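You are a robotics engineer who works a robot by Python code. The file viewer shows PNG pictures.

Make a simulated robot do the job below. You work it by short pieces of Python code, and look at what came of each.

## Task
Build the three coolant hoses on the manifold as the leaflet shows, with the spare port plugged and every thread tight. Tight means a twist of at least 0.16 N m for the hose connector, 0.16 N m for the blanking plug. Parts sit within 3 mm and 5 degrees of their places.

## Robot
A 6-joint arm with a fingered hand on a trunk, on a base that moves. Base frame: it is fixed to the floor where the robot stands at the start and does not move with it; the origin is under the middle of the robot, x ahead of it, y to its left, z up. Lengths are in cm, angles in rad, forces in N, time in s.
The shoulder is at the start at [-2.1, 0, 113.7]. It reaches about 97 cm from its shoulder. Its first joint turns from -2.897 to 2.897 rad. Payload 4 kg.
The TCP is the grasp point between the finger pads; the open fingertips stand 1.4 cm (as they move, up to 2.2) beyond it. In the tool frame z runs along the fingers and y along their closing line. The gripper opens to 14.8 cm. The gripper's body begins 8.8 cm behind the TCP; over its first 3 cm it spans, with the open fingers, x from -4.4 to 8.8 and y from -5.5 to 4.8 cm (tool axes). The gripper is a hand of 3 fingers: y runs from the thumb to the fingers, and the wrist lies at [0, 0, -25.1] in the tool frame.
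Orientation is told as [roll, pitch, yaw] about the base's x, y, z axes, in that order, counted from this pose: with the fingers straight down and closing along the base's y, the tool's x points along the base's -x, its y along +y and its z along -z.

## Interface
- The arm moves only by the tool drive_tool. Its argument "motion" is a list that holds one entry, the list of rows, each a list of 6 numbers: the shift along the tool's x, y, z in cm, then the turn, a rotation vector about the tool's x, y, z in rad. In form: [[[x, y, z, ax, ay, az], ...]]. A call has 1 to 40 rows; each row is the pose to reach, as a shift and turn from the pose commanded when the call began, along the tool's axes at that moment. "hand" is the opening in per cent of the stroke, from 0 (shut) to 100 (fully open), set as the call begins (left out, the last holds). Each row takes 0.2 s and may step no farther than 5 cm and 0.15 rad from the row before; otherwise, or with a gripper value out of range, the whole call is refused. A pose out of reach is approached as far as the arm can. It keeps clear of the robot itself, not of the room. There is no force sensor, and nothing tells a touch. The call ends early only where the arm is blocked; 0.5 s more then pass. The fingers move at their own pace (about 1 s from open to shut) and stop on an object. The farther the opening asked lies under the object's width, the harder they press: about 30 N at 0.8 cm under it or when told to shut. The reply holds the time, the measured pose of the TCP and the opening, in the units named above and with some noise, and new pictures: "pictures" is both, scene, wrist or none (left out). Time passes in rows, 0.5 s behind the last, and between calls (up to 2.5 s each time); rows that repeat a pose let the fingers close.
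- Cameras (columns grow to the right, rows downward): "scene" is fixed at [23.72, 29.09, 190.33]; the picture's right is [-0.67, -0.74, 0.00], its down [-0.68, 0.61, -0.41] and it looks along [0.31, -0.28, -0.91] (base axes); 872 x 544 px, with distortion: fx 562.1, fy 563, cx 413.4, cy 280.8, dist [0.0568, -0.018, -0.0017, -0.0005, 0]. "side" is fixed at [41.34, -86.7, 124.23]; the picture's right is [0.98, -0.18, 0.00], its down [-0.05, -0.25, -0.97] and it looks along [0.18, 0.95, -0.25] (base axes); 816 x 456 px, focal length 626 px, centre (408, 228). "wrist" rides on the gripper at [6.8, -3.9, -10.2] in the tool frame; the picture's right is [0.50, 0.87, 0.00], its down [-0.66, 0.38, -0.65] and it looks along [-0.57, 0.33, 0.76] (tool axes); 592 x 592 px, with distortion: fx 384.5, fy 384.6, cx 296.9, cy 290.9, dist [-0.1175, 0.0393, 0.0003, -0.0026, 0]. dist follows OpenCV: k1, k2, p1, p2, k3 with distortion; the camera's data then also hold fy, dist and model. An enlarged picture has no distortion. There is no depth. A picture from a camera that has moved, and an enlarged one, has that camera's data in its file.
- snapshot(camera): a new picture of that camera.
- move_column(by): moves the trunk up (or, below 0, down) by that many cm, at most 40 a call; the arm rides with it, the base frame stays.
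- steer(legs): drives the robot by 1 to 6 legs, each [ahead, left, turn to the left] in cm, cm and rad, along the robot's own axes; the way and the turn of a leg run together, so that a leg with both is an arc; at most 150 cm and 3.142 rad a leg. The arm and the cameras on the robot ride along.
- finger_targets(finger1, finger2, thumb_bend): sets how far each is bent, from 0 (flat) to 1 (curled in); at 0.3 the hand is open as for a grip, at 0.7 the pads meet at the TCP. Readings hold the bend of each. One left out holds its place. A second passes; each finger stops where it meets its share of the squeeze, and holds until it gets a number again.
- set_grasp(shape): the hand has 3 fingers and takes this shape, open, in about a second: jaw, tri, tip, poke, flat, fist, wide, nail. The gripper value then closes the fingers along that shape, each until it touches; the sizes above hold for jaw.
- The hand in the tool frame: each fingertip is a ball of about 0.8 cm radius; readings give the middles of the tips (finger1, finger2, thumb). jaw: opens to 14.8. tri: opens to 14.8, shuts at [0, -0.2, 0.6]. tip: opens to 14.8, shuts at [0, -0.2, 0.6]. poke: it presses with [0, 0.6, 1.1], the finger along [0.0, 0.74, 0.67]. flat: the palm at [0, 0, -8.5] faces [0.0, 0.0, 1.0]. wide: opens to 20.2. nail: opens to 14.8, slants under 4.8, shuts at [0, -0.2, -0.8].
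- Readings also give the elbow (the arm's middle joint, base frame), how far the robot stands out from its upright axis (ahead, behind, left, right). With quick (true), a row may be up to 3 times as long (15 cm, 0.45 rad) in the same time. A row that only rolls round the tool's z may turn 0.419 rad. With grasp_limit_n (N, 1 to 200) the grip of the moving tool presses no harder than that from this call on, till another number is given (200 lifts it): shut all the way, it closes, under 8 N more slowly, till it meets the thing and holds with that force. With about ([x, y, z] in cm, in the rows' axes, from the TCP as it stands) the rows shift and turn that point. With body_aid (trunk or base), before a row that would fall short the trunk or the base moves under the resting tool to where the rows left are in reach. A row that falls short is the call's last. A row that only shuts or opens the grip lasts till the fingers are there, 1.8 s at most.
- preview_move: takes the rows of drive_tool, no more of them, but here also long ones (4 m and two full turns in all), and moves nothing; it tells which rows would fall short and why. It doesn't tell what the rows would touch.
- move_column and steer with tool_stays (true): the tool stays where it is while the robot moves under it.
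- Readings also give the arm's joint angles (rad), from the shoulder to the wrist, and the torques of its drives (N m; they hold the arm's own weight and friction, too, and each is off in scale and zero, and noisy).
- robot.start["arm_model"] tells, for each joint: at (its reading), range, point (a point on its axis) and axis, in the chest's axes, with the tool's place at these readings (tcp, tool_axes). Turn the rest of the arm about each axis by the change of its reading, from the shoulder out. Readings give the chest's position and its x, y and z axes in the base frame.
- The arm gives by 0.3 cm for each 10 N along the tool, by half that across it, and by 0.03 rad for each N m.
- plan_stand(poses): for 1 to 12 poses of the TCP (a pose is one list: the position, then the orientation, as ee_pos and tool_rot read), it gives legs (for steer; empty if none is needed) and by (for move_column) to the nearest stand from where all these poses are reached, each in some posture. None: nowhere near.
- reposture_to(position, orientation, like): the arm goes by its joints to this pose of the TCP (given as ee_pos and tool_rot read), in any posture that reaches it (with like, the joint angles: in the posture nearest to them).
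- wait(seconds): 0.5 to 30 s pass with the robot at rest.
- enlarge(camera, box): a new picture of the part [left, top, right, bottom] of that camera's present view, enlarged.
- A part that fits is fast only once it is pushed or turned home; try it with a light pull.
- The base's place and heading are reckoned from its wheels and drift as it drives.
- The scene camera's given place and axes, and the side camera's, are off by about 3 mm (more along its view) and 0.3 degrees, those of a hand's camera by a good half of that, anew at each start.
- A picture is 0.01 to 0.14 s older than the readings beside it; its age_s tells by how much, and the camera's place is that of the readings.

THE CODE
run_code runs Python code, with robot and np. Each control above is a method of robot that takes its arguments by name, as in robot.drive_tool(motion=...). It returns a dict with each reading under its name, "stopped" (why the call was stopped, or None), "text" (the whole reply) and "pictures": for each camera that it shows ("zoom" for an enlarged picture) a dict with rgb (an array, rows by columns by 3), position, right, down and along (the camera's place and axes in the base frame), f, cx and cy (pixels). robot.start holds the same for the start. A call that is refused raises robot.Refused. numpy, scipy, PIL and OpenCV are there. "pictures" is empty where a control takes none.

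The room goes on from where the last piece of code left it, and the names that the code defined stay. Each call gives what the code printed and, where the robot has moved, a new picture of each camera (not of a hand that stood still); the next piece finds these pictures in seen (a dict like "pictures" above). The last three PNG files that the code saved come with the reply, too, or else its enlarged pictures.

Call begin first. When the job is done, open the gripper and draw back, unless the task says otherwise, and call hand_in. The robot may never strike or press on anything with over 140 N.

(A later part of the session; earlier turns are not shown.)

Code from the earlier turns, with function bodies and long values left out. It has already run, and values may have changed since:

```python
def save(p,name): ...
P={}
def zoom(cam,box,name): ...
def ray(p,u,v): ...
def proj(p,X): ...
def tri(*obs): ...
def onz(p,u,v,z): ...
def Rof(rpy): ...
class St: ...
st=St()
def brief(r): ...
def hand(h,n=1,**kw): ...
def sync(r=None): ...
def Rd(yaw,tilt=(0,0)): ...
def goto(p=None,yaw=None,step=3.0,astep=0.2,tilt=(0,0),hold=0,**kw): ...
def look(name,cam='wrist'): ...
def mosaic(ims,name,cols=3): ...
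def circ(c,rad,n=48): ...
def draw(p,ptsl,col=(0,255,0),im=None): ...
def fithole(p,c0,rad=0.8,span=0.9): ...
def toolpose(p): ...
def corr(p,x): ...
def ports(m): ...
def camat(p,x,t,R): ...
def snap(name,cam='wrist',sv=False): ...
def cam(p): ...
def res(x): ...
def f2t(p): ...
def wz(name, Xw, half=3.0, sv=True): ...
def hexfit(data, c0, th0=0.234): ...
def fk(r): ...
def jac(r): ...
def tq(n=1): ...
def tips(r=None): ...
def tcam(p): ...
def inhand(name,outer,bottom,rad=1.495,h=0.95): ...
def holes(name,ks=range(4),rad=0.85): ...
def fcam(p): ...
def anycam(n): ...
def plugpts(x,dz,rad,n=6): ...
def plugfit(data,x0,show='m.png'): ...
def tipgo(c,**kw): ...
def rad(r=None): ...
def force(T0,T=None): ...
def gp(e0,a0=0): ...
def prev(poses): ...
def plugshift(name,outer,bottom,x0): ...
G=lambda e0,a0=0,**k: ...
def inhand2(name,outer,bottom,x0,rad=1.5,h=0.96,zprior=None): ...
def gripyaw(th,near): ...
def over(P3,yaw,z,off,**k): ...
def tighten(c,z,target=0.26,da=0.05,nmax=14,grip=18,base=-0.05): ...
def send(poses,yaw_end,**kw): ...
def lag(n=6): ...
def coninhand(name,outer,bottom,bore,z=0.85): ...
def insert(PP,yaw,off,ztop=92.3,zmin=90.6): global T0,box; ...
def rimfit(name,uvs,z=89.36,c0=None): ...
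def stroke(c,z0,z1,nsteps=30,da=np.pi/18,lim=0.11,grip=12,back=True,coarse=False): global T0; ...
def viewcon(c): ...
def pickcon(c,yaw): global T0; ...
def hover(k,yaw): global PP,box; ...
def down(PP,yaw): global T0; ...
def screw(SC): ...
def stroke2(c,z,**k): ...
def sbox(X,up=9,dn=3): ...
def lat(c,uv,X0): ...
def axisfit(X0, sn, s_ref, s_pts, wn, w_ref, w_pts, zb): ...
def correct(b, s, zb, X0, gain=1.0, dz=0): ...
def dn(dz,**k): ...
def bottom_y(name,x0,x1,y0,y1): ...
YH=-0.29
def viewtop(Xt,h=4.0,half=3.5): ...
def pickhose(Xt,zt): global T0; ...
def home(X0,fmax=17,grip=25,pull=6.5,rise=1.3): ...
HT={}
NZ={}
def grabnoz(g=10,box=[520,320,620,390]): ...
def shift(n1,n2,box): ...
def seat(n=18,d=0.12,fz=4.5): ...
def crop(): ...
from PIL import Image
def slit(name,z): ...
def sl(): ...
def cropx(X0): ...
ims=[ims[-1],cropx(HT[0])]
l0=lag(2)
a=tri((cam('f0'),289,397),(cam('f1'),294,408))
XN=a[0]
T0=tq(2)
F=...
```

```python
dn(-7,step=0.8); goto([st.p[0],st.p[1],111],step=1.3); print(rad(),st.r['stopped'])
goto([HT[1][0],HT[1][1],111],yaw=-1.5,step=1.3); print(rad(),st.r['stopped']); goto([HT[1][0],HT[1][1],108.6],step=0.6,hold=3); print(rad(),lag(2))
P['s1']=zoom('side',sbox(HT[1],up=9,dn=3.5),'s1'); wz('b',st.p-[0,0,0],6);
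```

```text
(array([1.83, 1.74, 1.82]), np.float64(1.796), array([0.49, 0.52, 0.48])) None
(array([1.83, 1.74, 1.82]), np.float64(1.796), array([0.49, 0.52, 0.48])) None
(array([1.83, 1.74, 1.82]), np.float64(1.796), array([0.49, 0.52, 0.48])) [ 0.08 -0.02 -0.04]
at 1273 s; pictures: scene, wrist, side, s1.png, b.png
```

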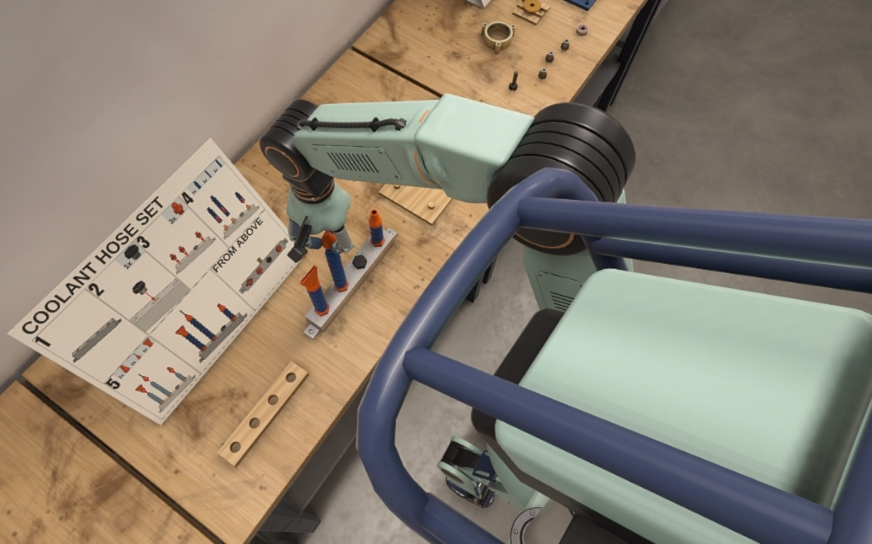

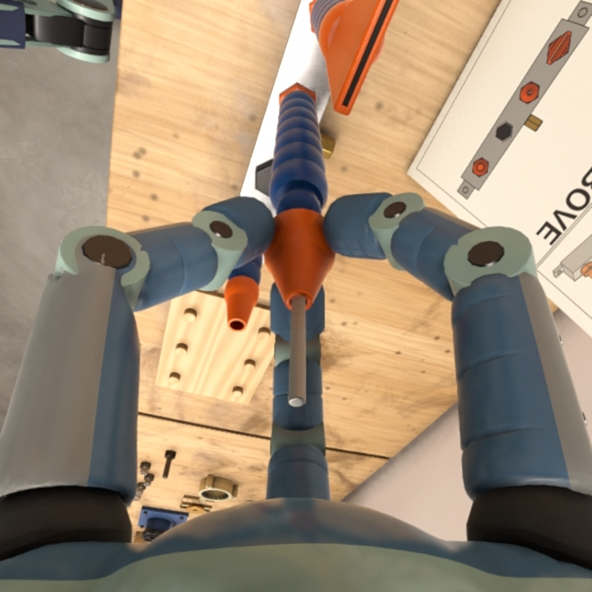

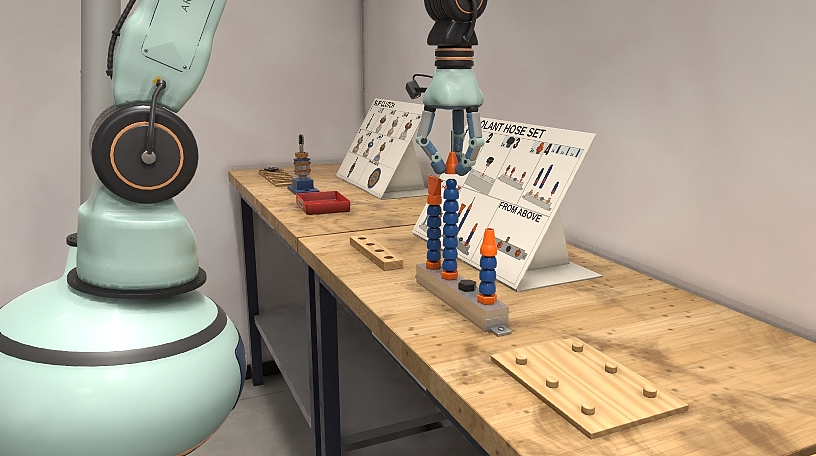

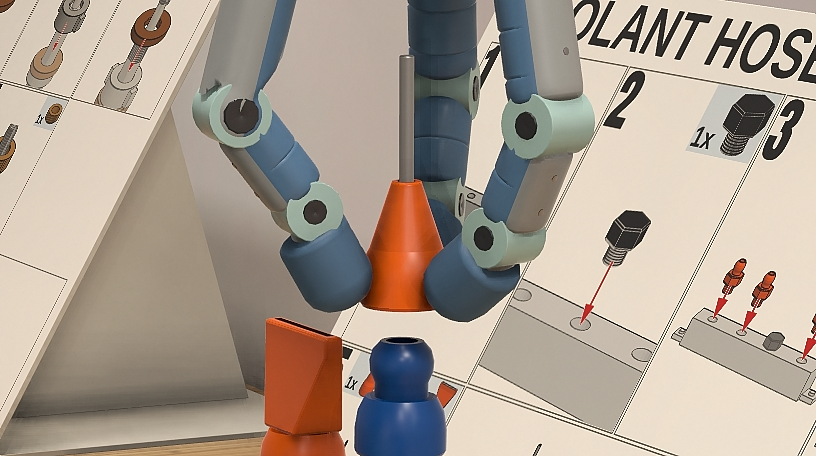

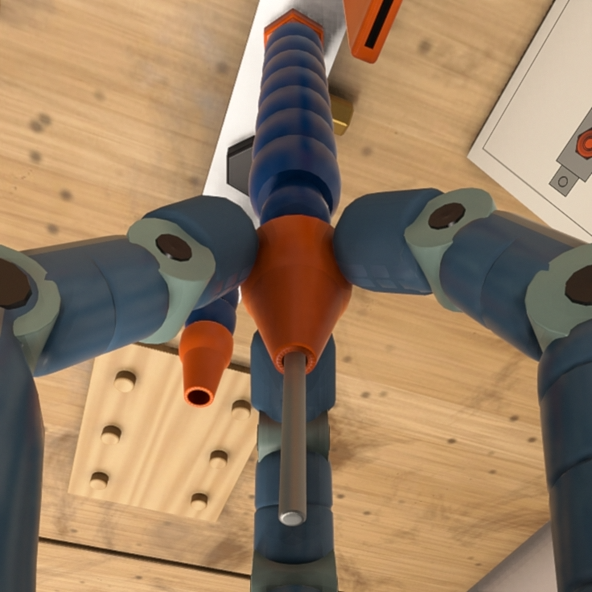

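```python
b,s=axisfit(HT[1],'s1',(402,365),[(405.5,295),(406,180),(406.5,57)],'b',(295.5,215),[(296,280),(294.5,357),(292,518)],107.2)
r=correct(b,s*0,107.2,HT[1],dz=-0.5); print(st.p,st.tilt,lag(2))
P['s1']=zoom('side',sbox(HT[1],up=5,dn=3),'s1'); wz('b',st.p-[0,0,1.5],4);
```

```text
ref 0.15 105.36 pts [[0.09, 107.3], [0.13, 110.46], [0.18, 113.77]]
 ref 0.07 104.92 pts [[0.06, 107.84], [0.0, 110.38], [-0.06, 113.88]]
offset [ 0.045 -0.075] slope [-0.0168 -0.0104]
[ 66.33465216   9.9951772  108.1       ] [0. 0.] [-0.04  0.03  0.06]
at 1273 s; pictures: scene, wrist, side, s1.png, b.png
```

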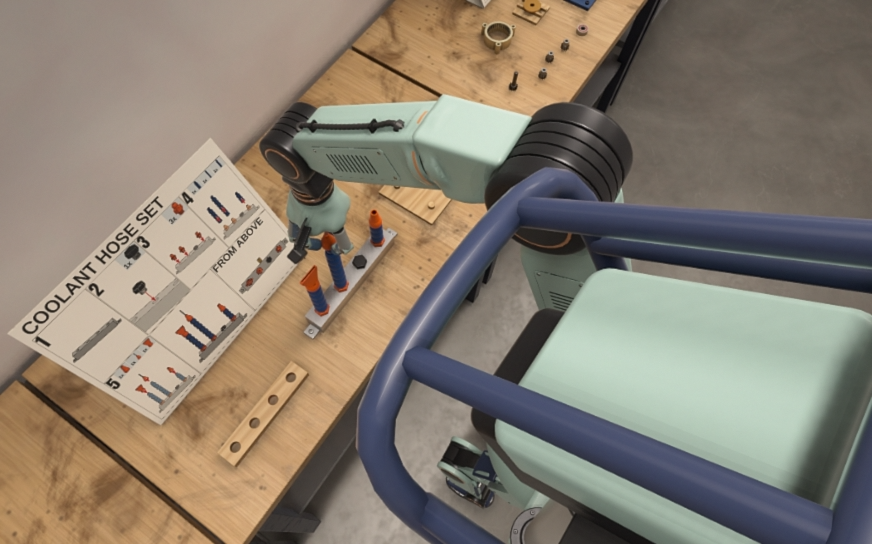

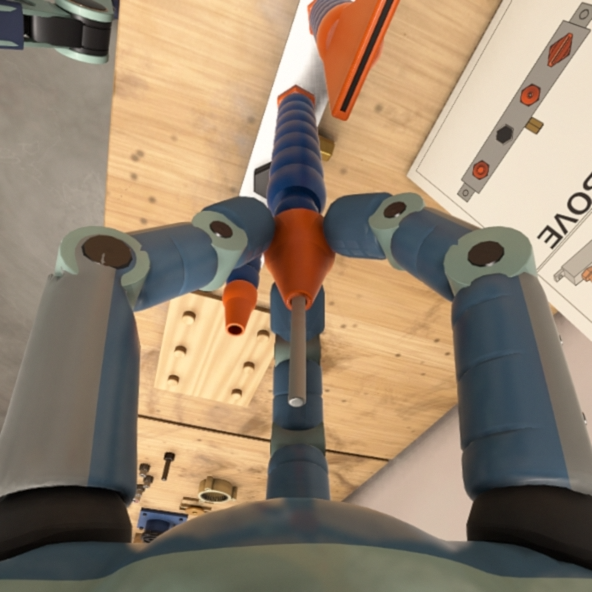

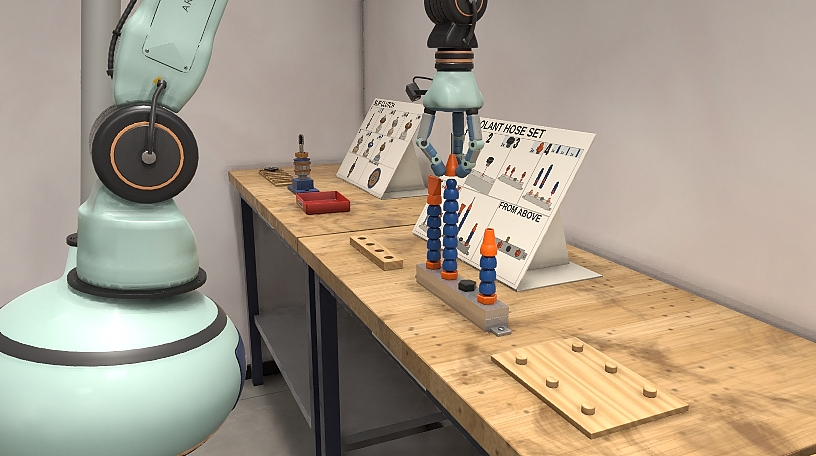

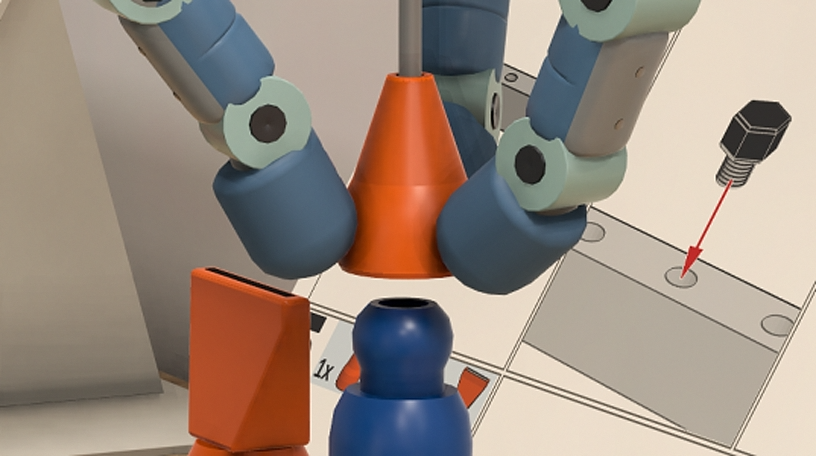

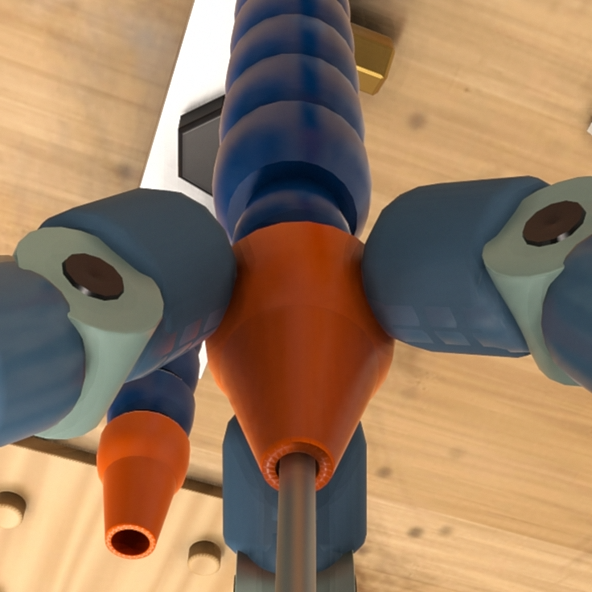

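```python
goto(st.p+[-0.1,-0.03,-0.3],hold=1); T0=tq(2); ims=[cropx(HT[1])]
seat(12,fz=3.0)
F=force(T0); ims.append(cropx(HT[1])); print(lag(2),rad())
Image.fromarray(np.hstack(ims)).save('cmp.png'); wz('b',st.p-[0,0,0],6);
```

```text
107.68 [-0.2 -0.3  0.7] 2.18
107.56 [-0.2 -0.2  0.1] 2.17
107.44 [-0.4 -0.2  0.5] 2.17
107.32 [-0.1 -0.1 -0.2] 2.18
107.2 [-0.1 -2.1  0.9] 2.23
107.08 [ 0.3 -1.   2.1] 2.2
106.96 [-0.1 -1.6  2.5] 2.2
106.84 [-0.1 -0.8  4.4] 2.21
[0.03 0.13 0.16] (array([1.86, 1.71, 1.7 ]), np.float64(1.756), array([0.42, 0.48, 0.52]))
at 1279 s; pictures: scene, wrist, side, tmp.png, cmp.png, b.png
```

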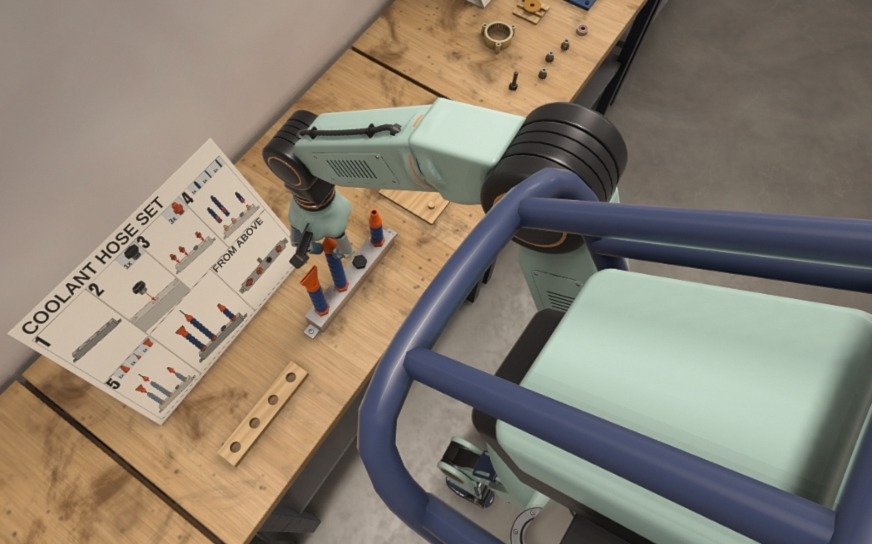

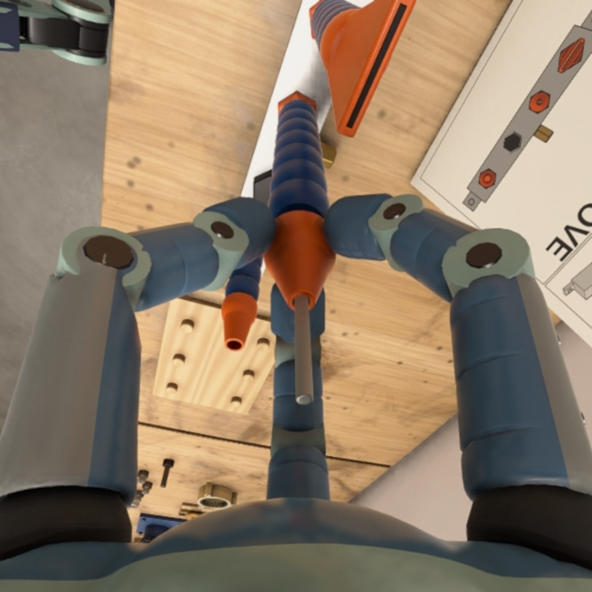

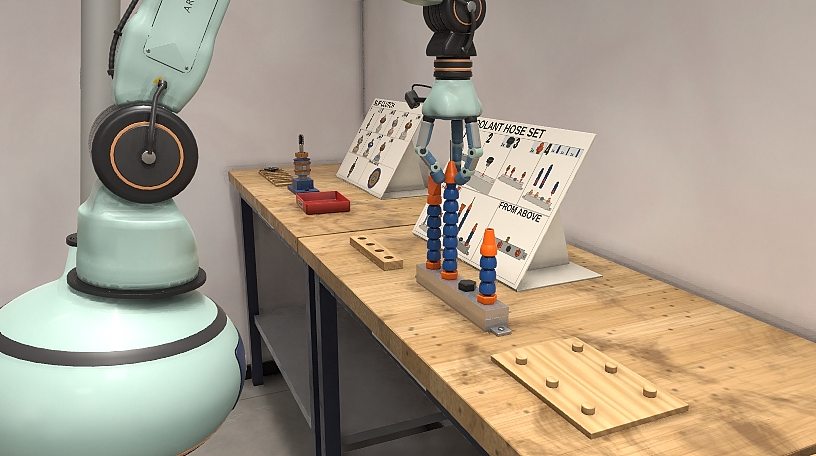

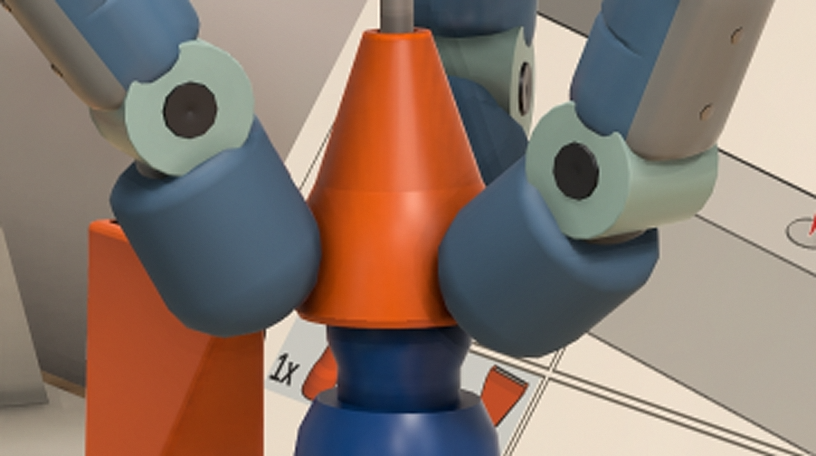

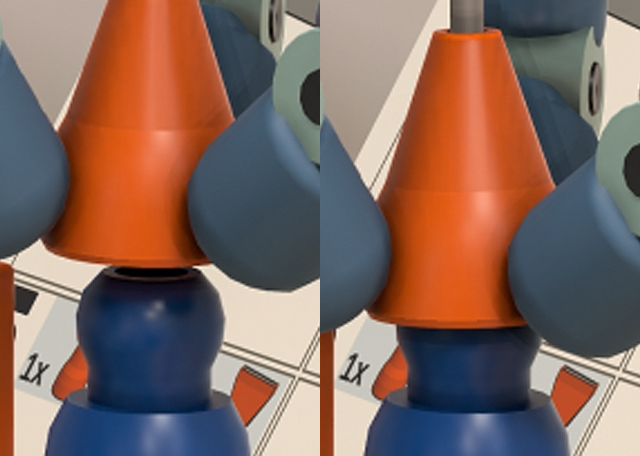

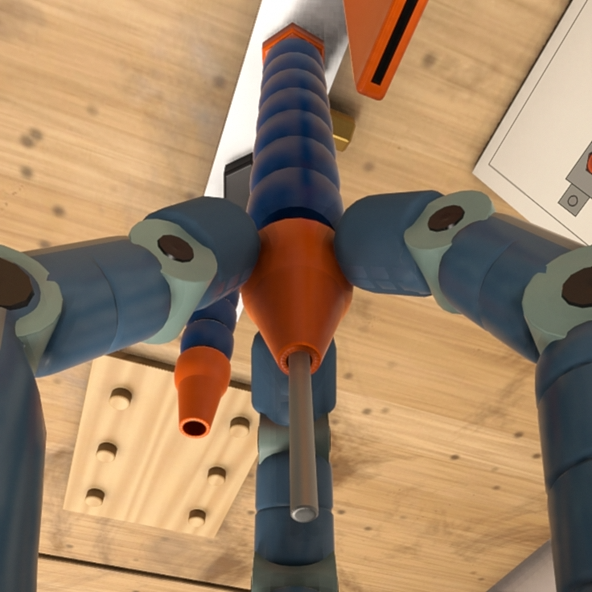

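```python
hand(0,grasp_limit_n=22,n=4); goto(st.p+[0,-0.03,0]); print(force(T0).round(1),rad())
ims=[]
for i in range(16):
    dn(0.12); F=force(T0); l=lag(1); print(round(st.p[2],2),round(st.p[2]+l[2],2),F.round(1))
    if i in(5,11): ims.append(cropx(HT[1]))
    if F[2]>21 or np.hypot(F[0],F[1])>7: break
ims.append(cropx(HT[1])); Image.fromarray(np.hstack(ims)).save('cmp.png'); wz('b',st.p-[0,0,0],6);
```

```text
[-0.1 -0.5  2.1] (array([1.81, 1.71, 1.6 ]), np.float64(1.706), array([0.51, 0.48, 0.49]))
106.72 106.93 [0.8 0.3 4.5]
106.6 106.89 [0.3 0.  6.6]
106.48 106.91 [0.1 0.  7.4]
106.36 106.86 [ 0.2 -0.2  8.9]
106.24 106.71 [ 0.1 -0.  10.3]
106.12 106.75 [ 0.2 -0.  12. ]
106.0 106.62 [ 0.2 -0.1 14.3]
105.88 106.21 [-0.3  0.2 11.2]
105.76 106.17 [-0.1 -0.1 12.7]
105.64 106.31 [-0.1 -0.2 12.8]
105.52 106.27 [ 0.9  0.8 14.6]
105.4 106.03 [-0.2 -0.1 18. ]
105.28 106.0 [-0.4 -0.3 20.3]
105.16 106.05 [ 0.1 -0.3 21.5]
at 1289 s; pictures: scene, wrist, side, tmp.png, cmp.png, b.png
```

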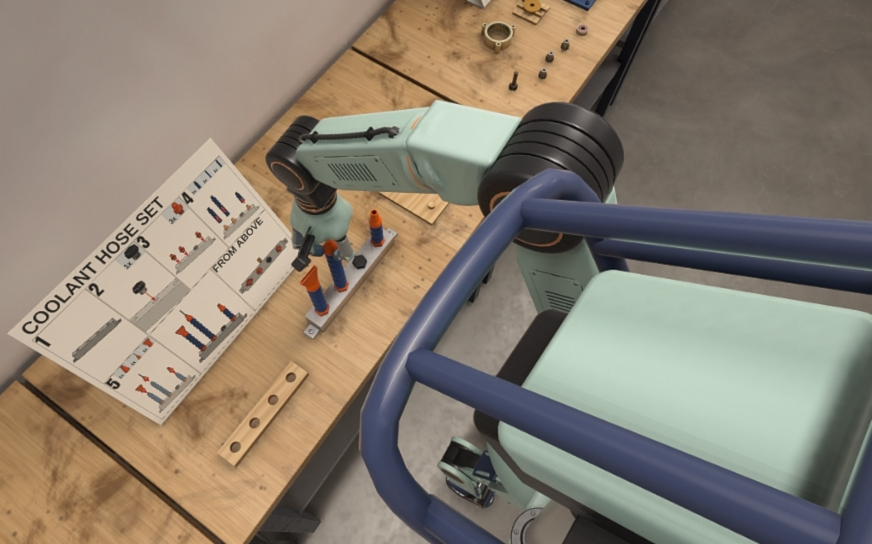

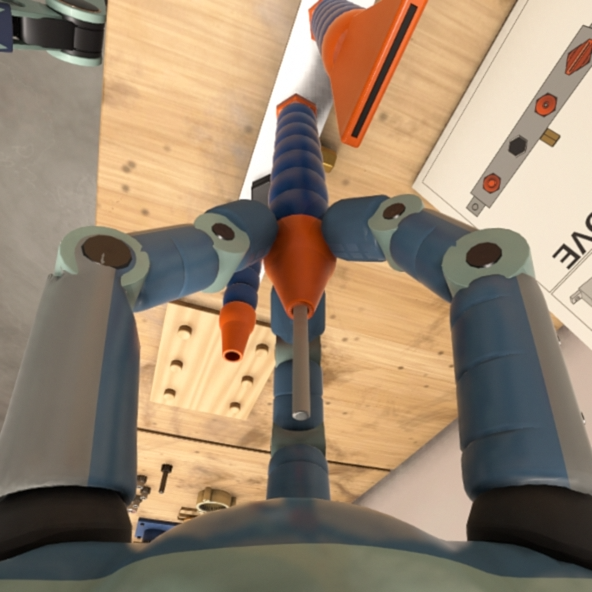

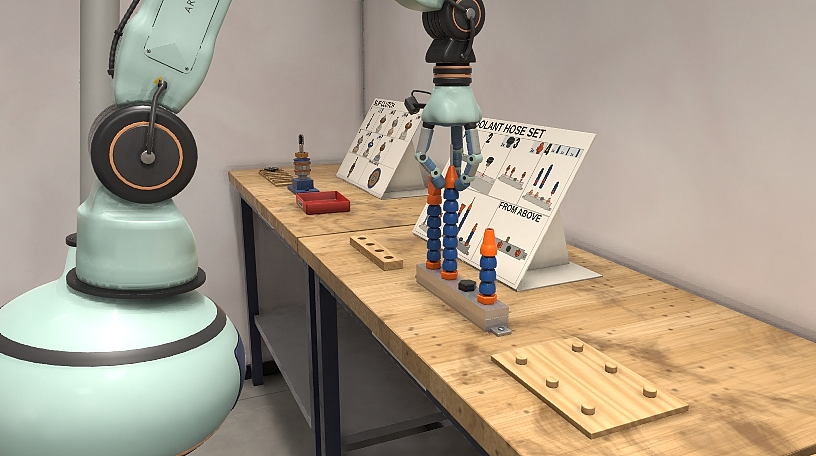

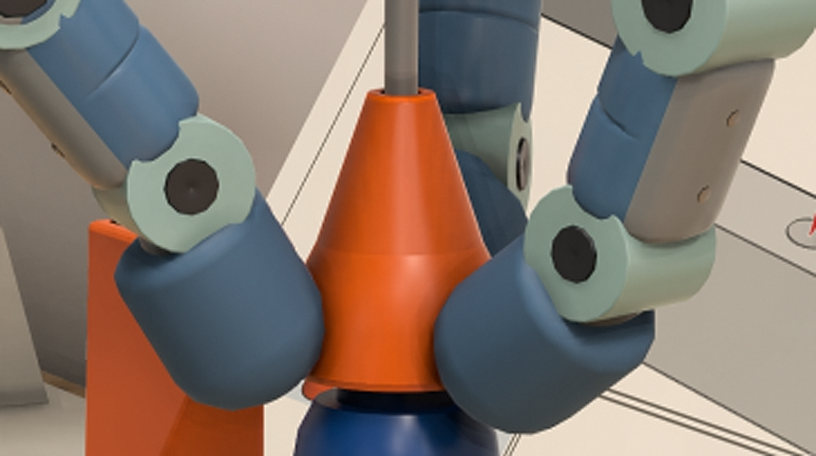

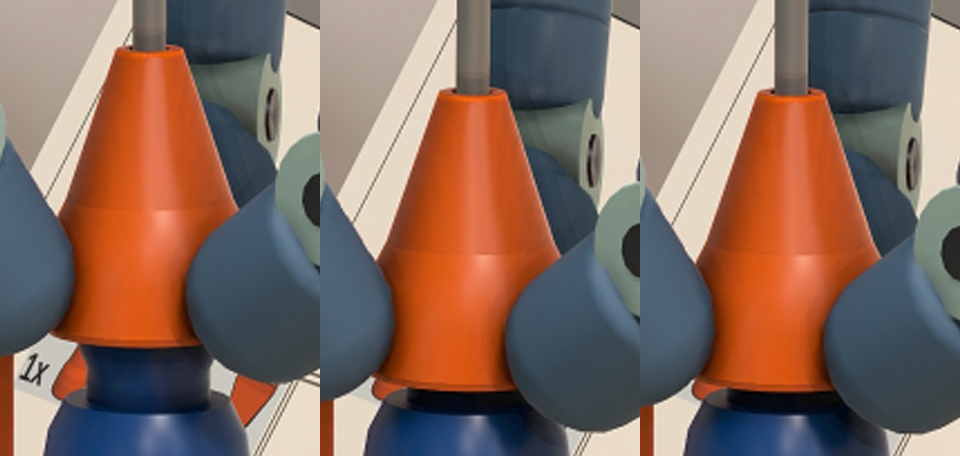

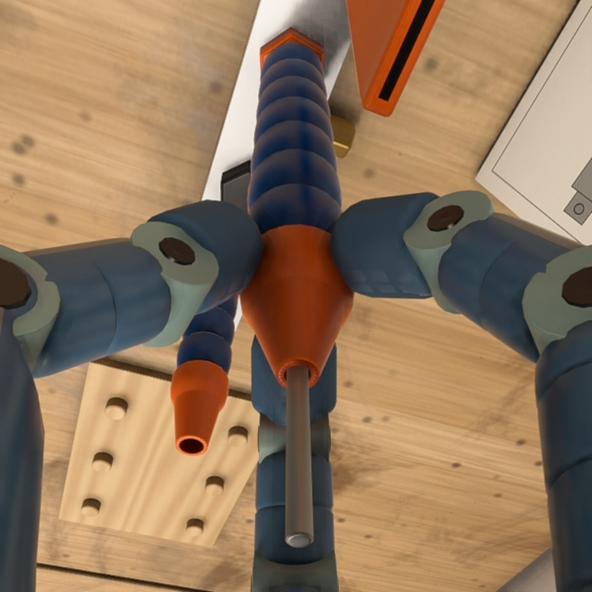

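```python
dn(-0.7,step=0.2); print(force(T0).round(1))
for i in range(9):
    dn(-0.12); F=force(T0); l=lag(1); print(round(st.p[2],2),F.round(1),st.r['opening'],l)
    if F[2]<-6: break
ims=[ims[-1],cropx(HT[1])]
dn(0.3,hold=1); print(force(T0).round(1))
hand(0,grasp_limit_n=5,n=2); hand(24,n=2); print(rad()); dn(-11,step=0.8,hold=2); ims.append(cropx(HT[1]))
Image.fromarray(np.hstack(ims)).save('cmp.png')
P['s6']=zoom('side',[330,130,600,345],'s6'); wz('b',HT[1]+[0,0,0],8);
```

```text
[ 1.  -0.1  7. ]
105.98 [0.9 0.  2.4] 2.33 [-0.03  0.07  0.2 ]
106.1 [ 0.9  0.1 -0.3] 2.33 [0.04 0.11 0.11]
106.22 [ 1.1 -1.1 -1.6] 2.29 [0.03 0.14 0.03]
106.34 [-0.7 -0.1 -3.4] 2.28 [0.12 0.13 0.04]
106.46 [ 0.2 -1.  -5.9] 2.27 [ 0.07  0.18 -0.06]
106.58 [ 0.4 -0.1 -7.9] 2.23 [ 0.09  0.11 -0.34]
[ 0.4 -0.5 -3.6]
(array([2.58, 2.59, 2.6 ]), np.float64(2.589), array([0.65, 0.59, 0.69]))
at 1299 s; pictures: scene, wrist, side, cmp.png, s6.png, b.png
```

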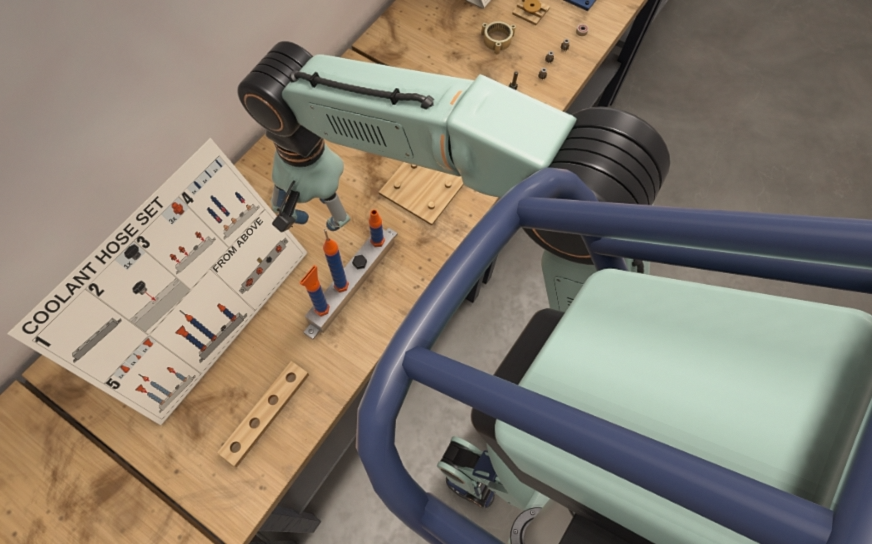

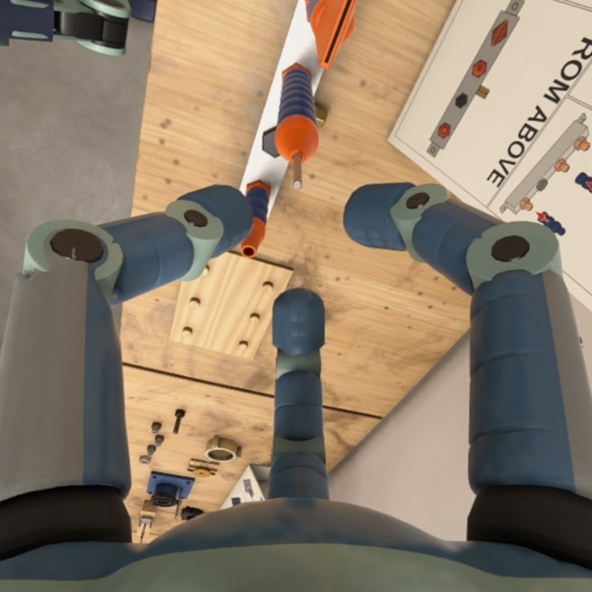

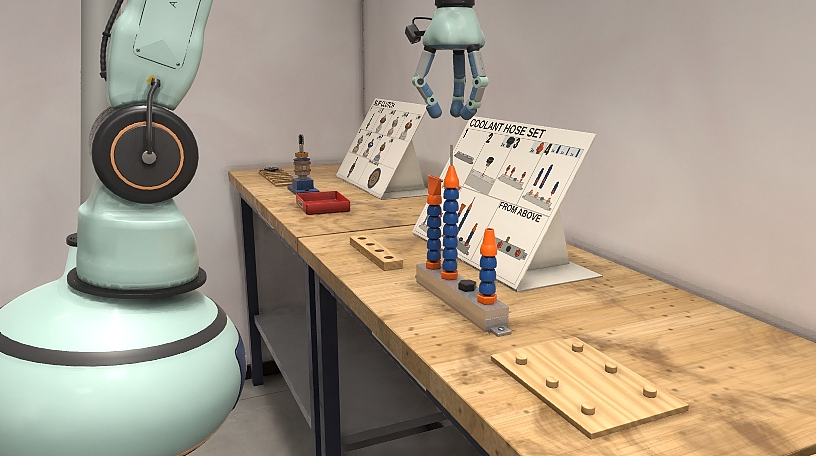

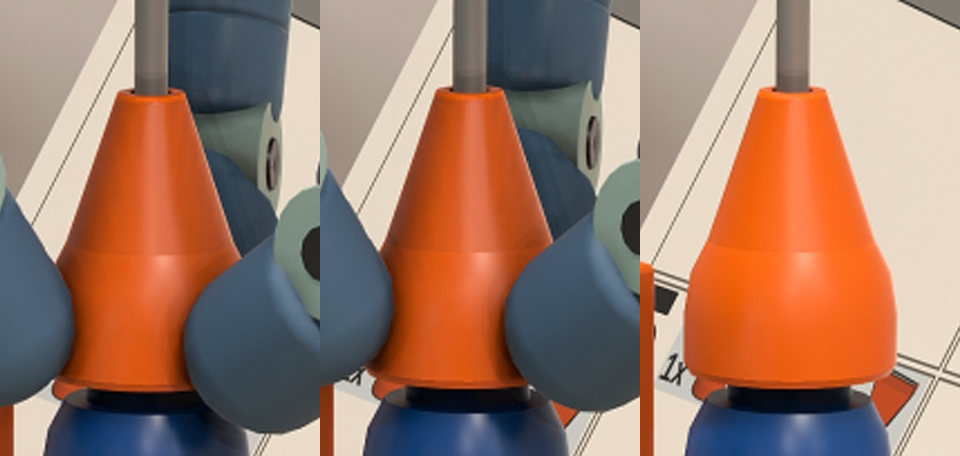

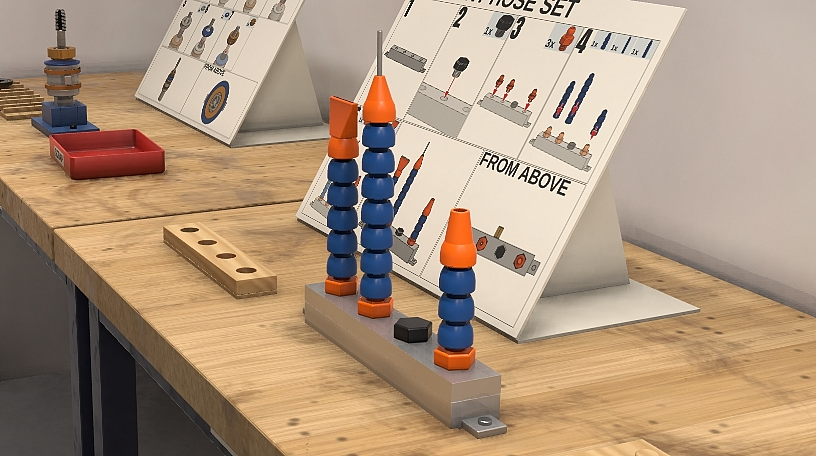

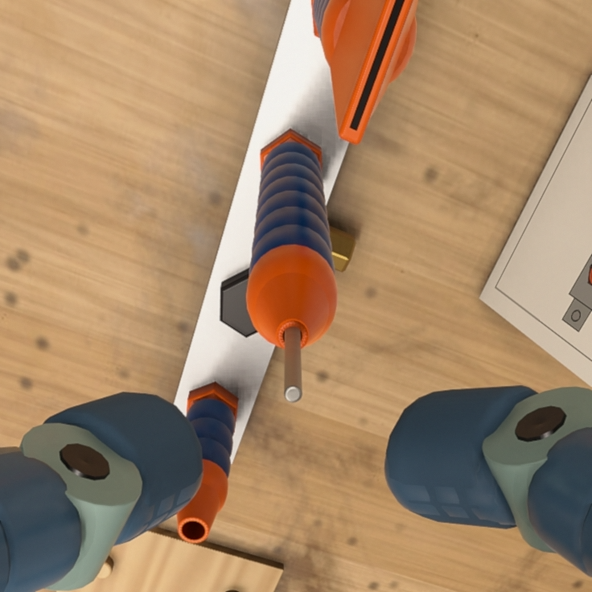

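```python
goto([67,7,119],yaw=YH,step=2,hold=2); wz('e0',[67,7,99],15)
P['s7']=zoom('side',[405,245,525,325],'s7')
goto(yaw=YH-np.pi,astep=0.3,hold=2); wz('e1',[67,7,99],15); print(lag(2))
```

```text
[-0.08  0.06 -0.09]
at 1304 s; pictures: scene, wrist, side, e0.png, s7.png, e1.png
```

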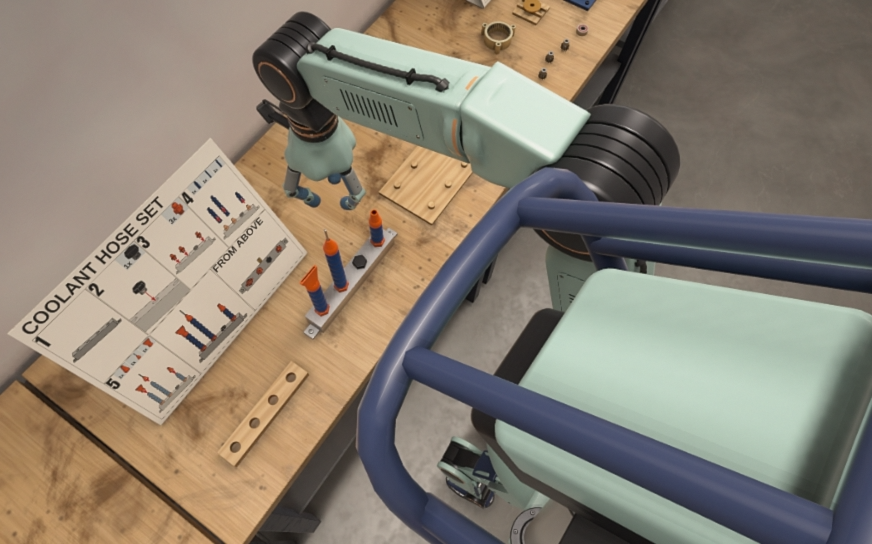

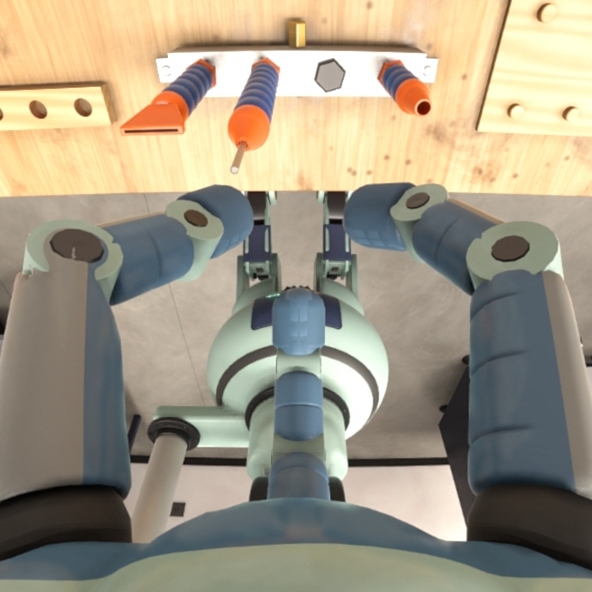

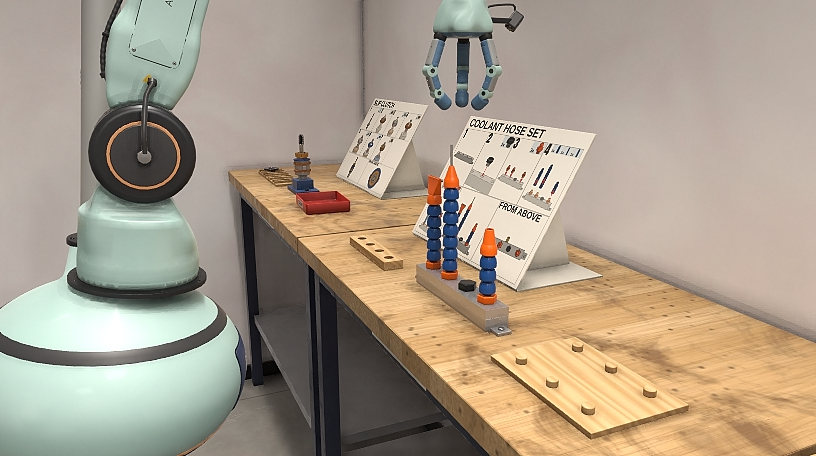

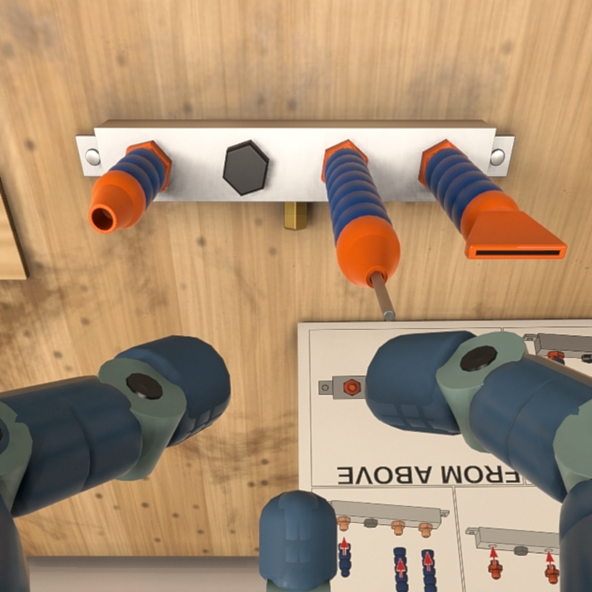

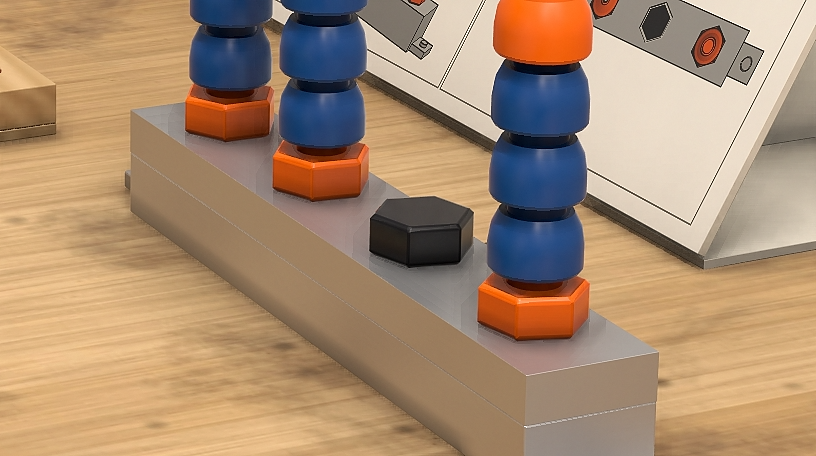

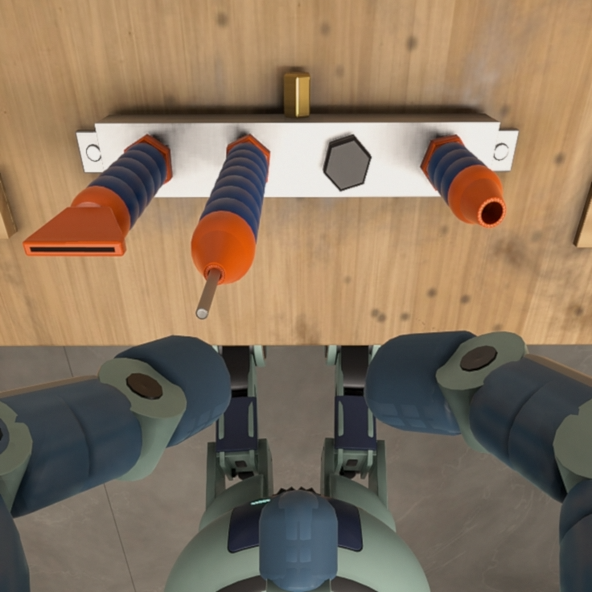

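```python
pl=tri((cam('e0'),244,168),(cam('e1'),347,164))[0]; d=np.array([np.cos(np.radians(103.36)),np.sin(np.radians(103.36))]); print('plug',pl)
for n,k,a,b_ in(('round',-1,(102,217),(491,212)),('needle',1,(389,316),(201,313)),('flat',2,(516,252),(73,250))):
    q=tri((cam('e0'),*a),(cam('e1'),*b_)); print(n,q,'off plumb',(q[0][:2]-pl[:2]-6*k*d).round(2))
c=cam('e1'); e=onz(c,97,122,89.35)-onz(c,499,122,89.35); s_=onz(c,31,250,105.5)-onz(c,114,250,105.5)
print('edge',np.degrees(np.arctan2(e[1],e[0])).round(1),'slit',np.degrees(np.arctan2(s_[1],s_[0])).round(1))
goto([64,3,126],yaw=YH,step=2,astep=0.3); hand(100,n=3,grasp_limit_n=200); r=goto([58,-4,128],step=2,hold=2); print(r['stopped'],r['opening'],r['ee_pos'])
st.r=robot.wait(seconds=3); P['s8']=zoom('side',[330,130,600,345],'s8')
```

```text
plug [67.81  4.01 90.41]
round (array([ 69.19,  -1.84, 100.49]), [0.09, 0.09]) off plumb [-0.01 -0.01]
needle (array([ 66.36,   9.96, 111.59]), [0.01, 0.01]) off plumb [-0.06  0.11]
flat (array([ 65.01,  15.67, 105.54]), [0.02, 0.02]) off plumb [-0.03 -0.02]
edge 103.3 slit 103.2
None 14.71 [58.08, -3.9, 128.11]
at 1316 s; pictures: scene, wrist, side, s8.png
```

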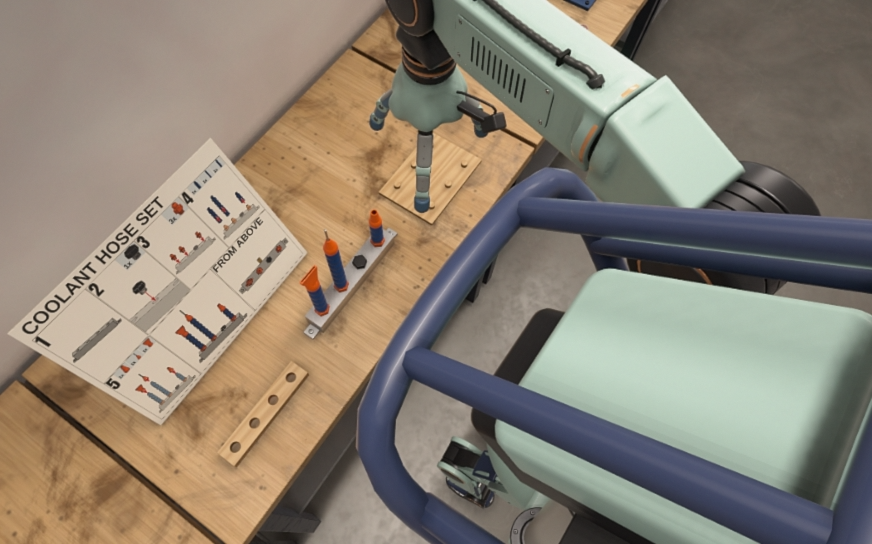

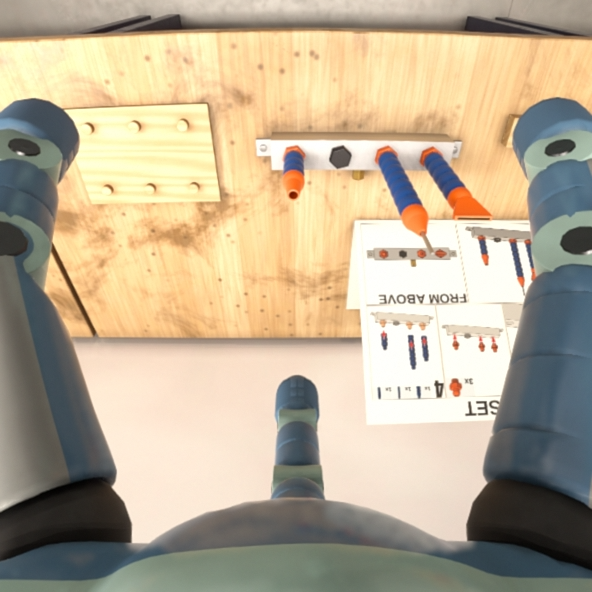

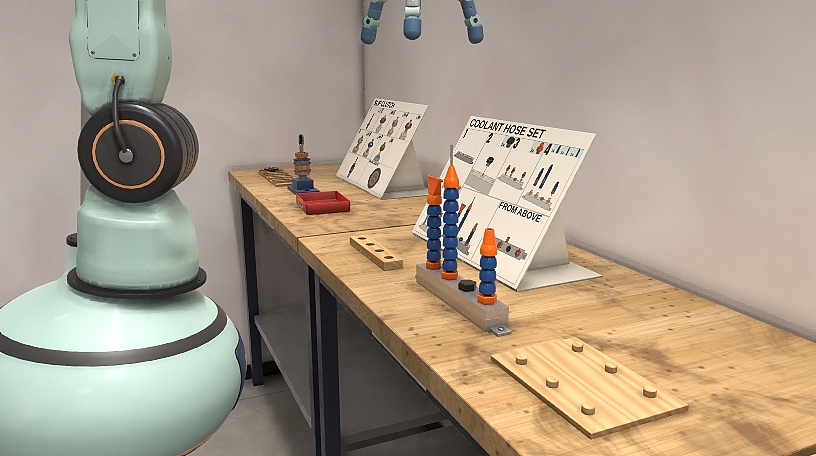

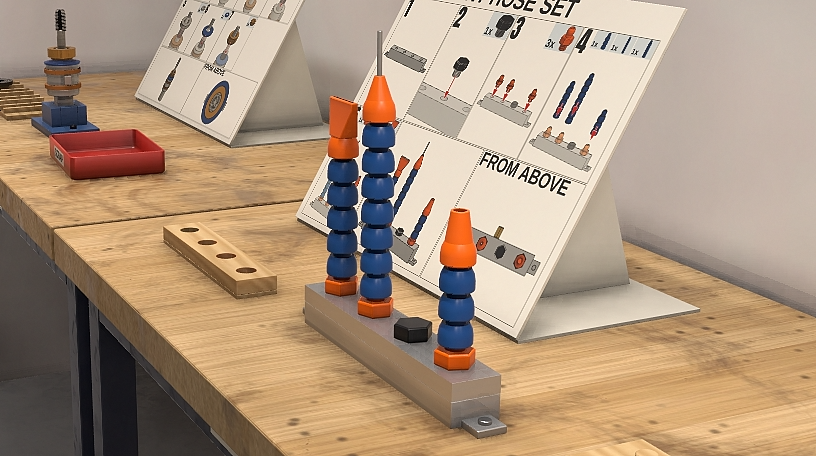

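Request:
hand_in()

```text
Handed in.
```

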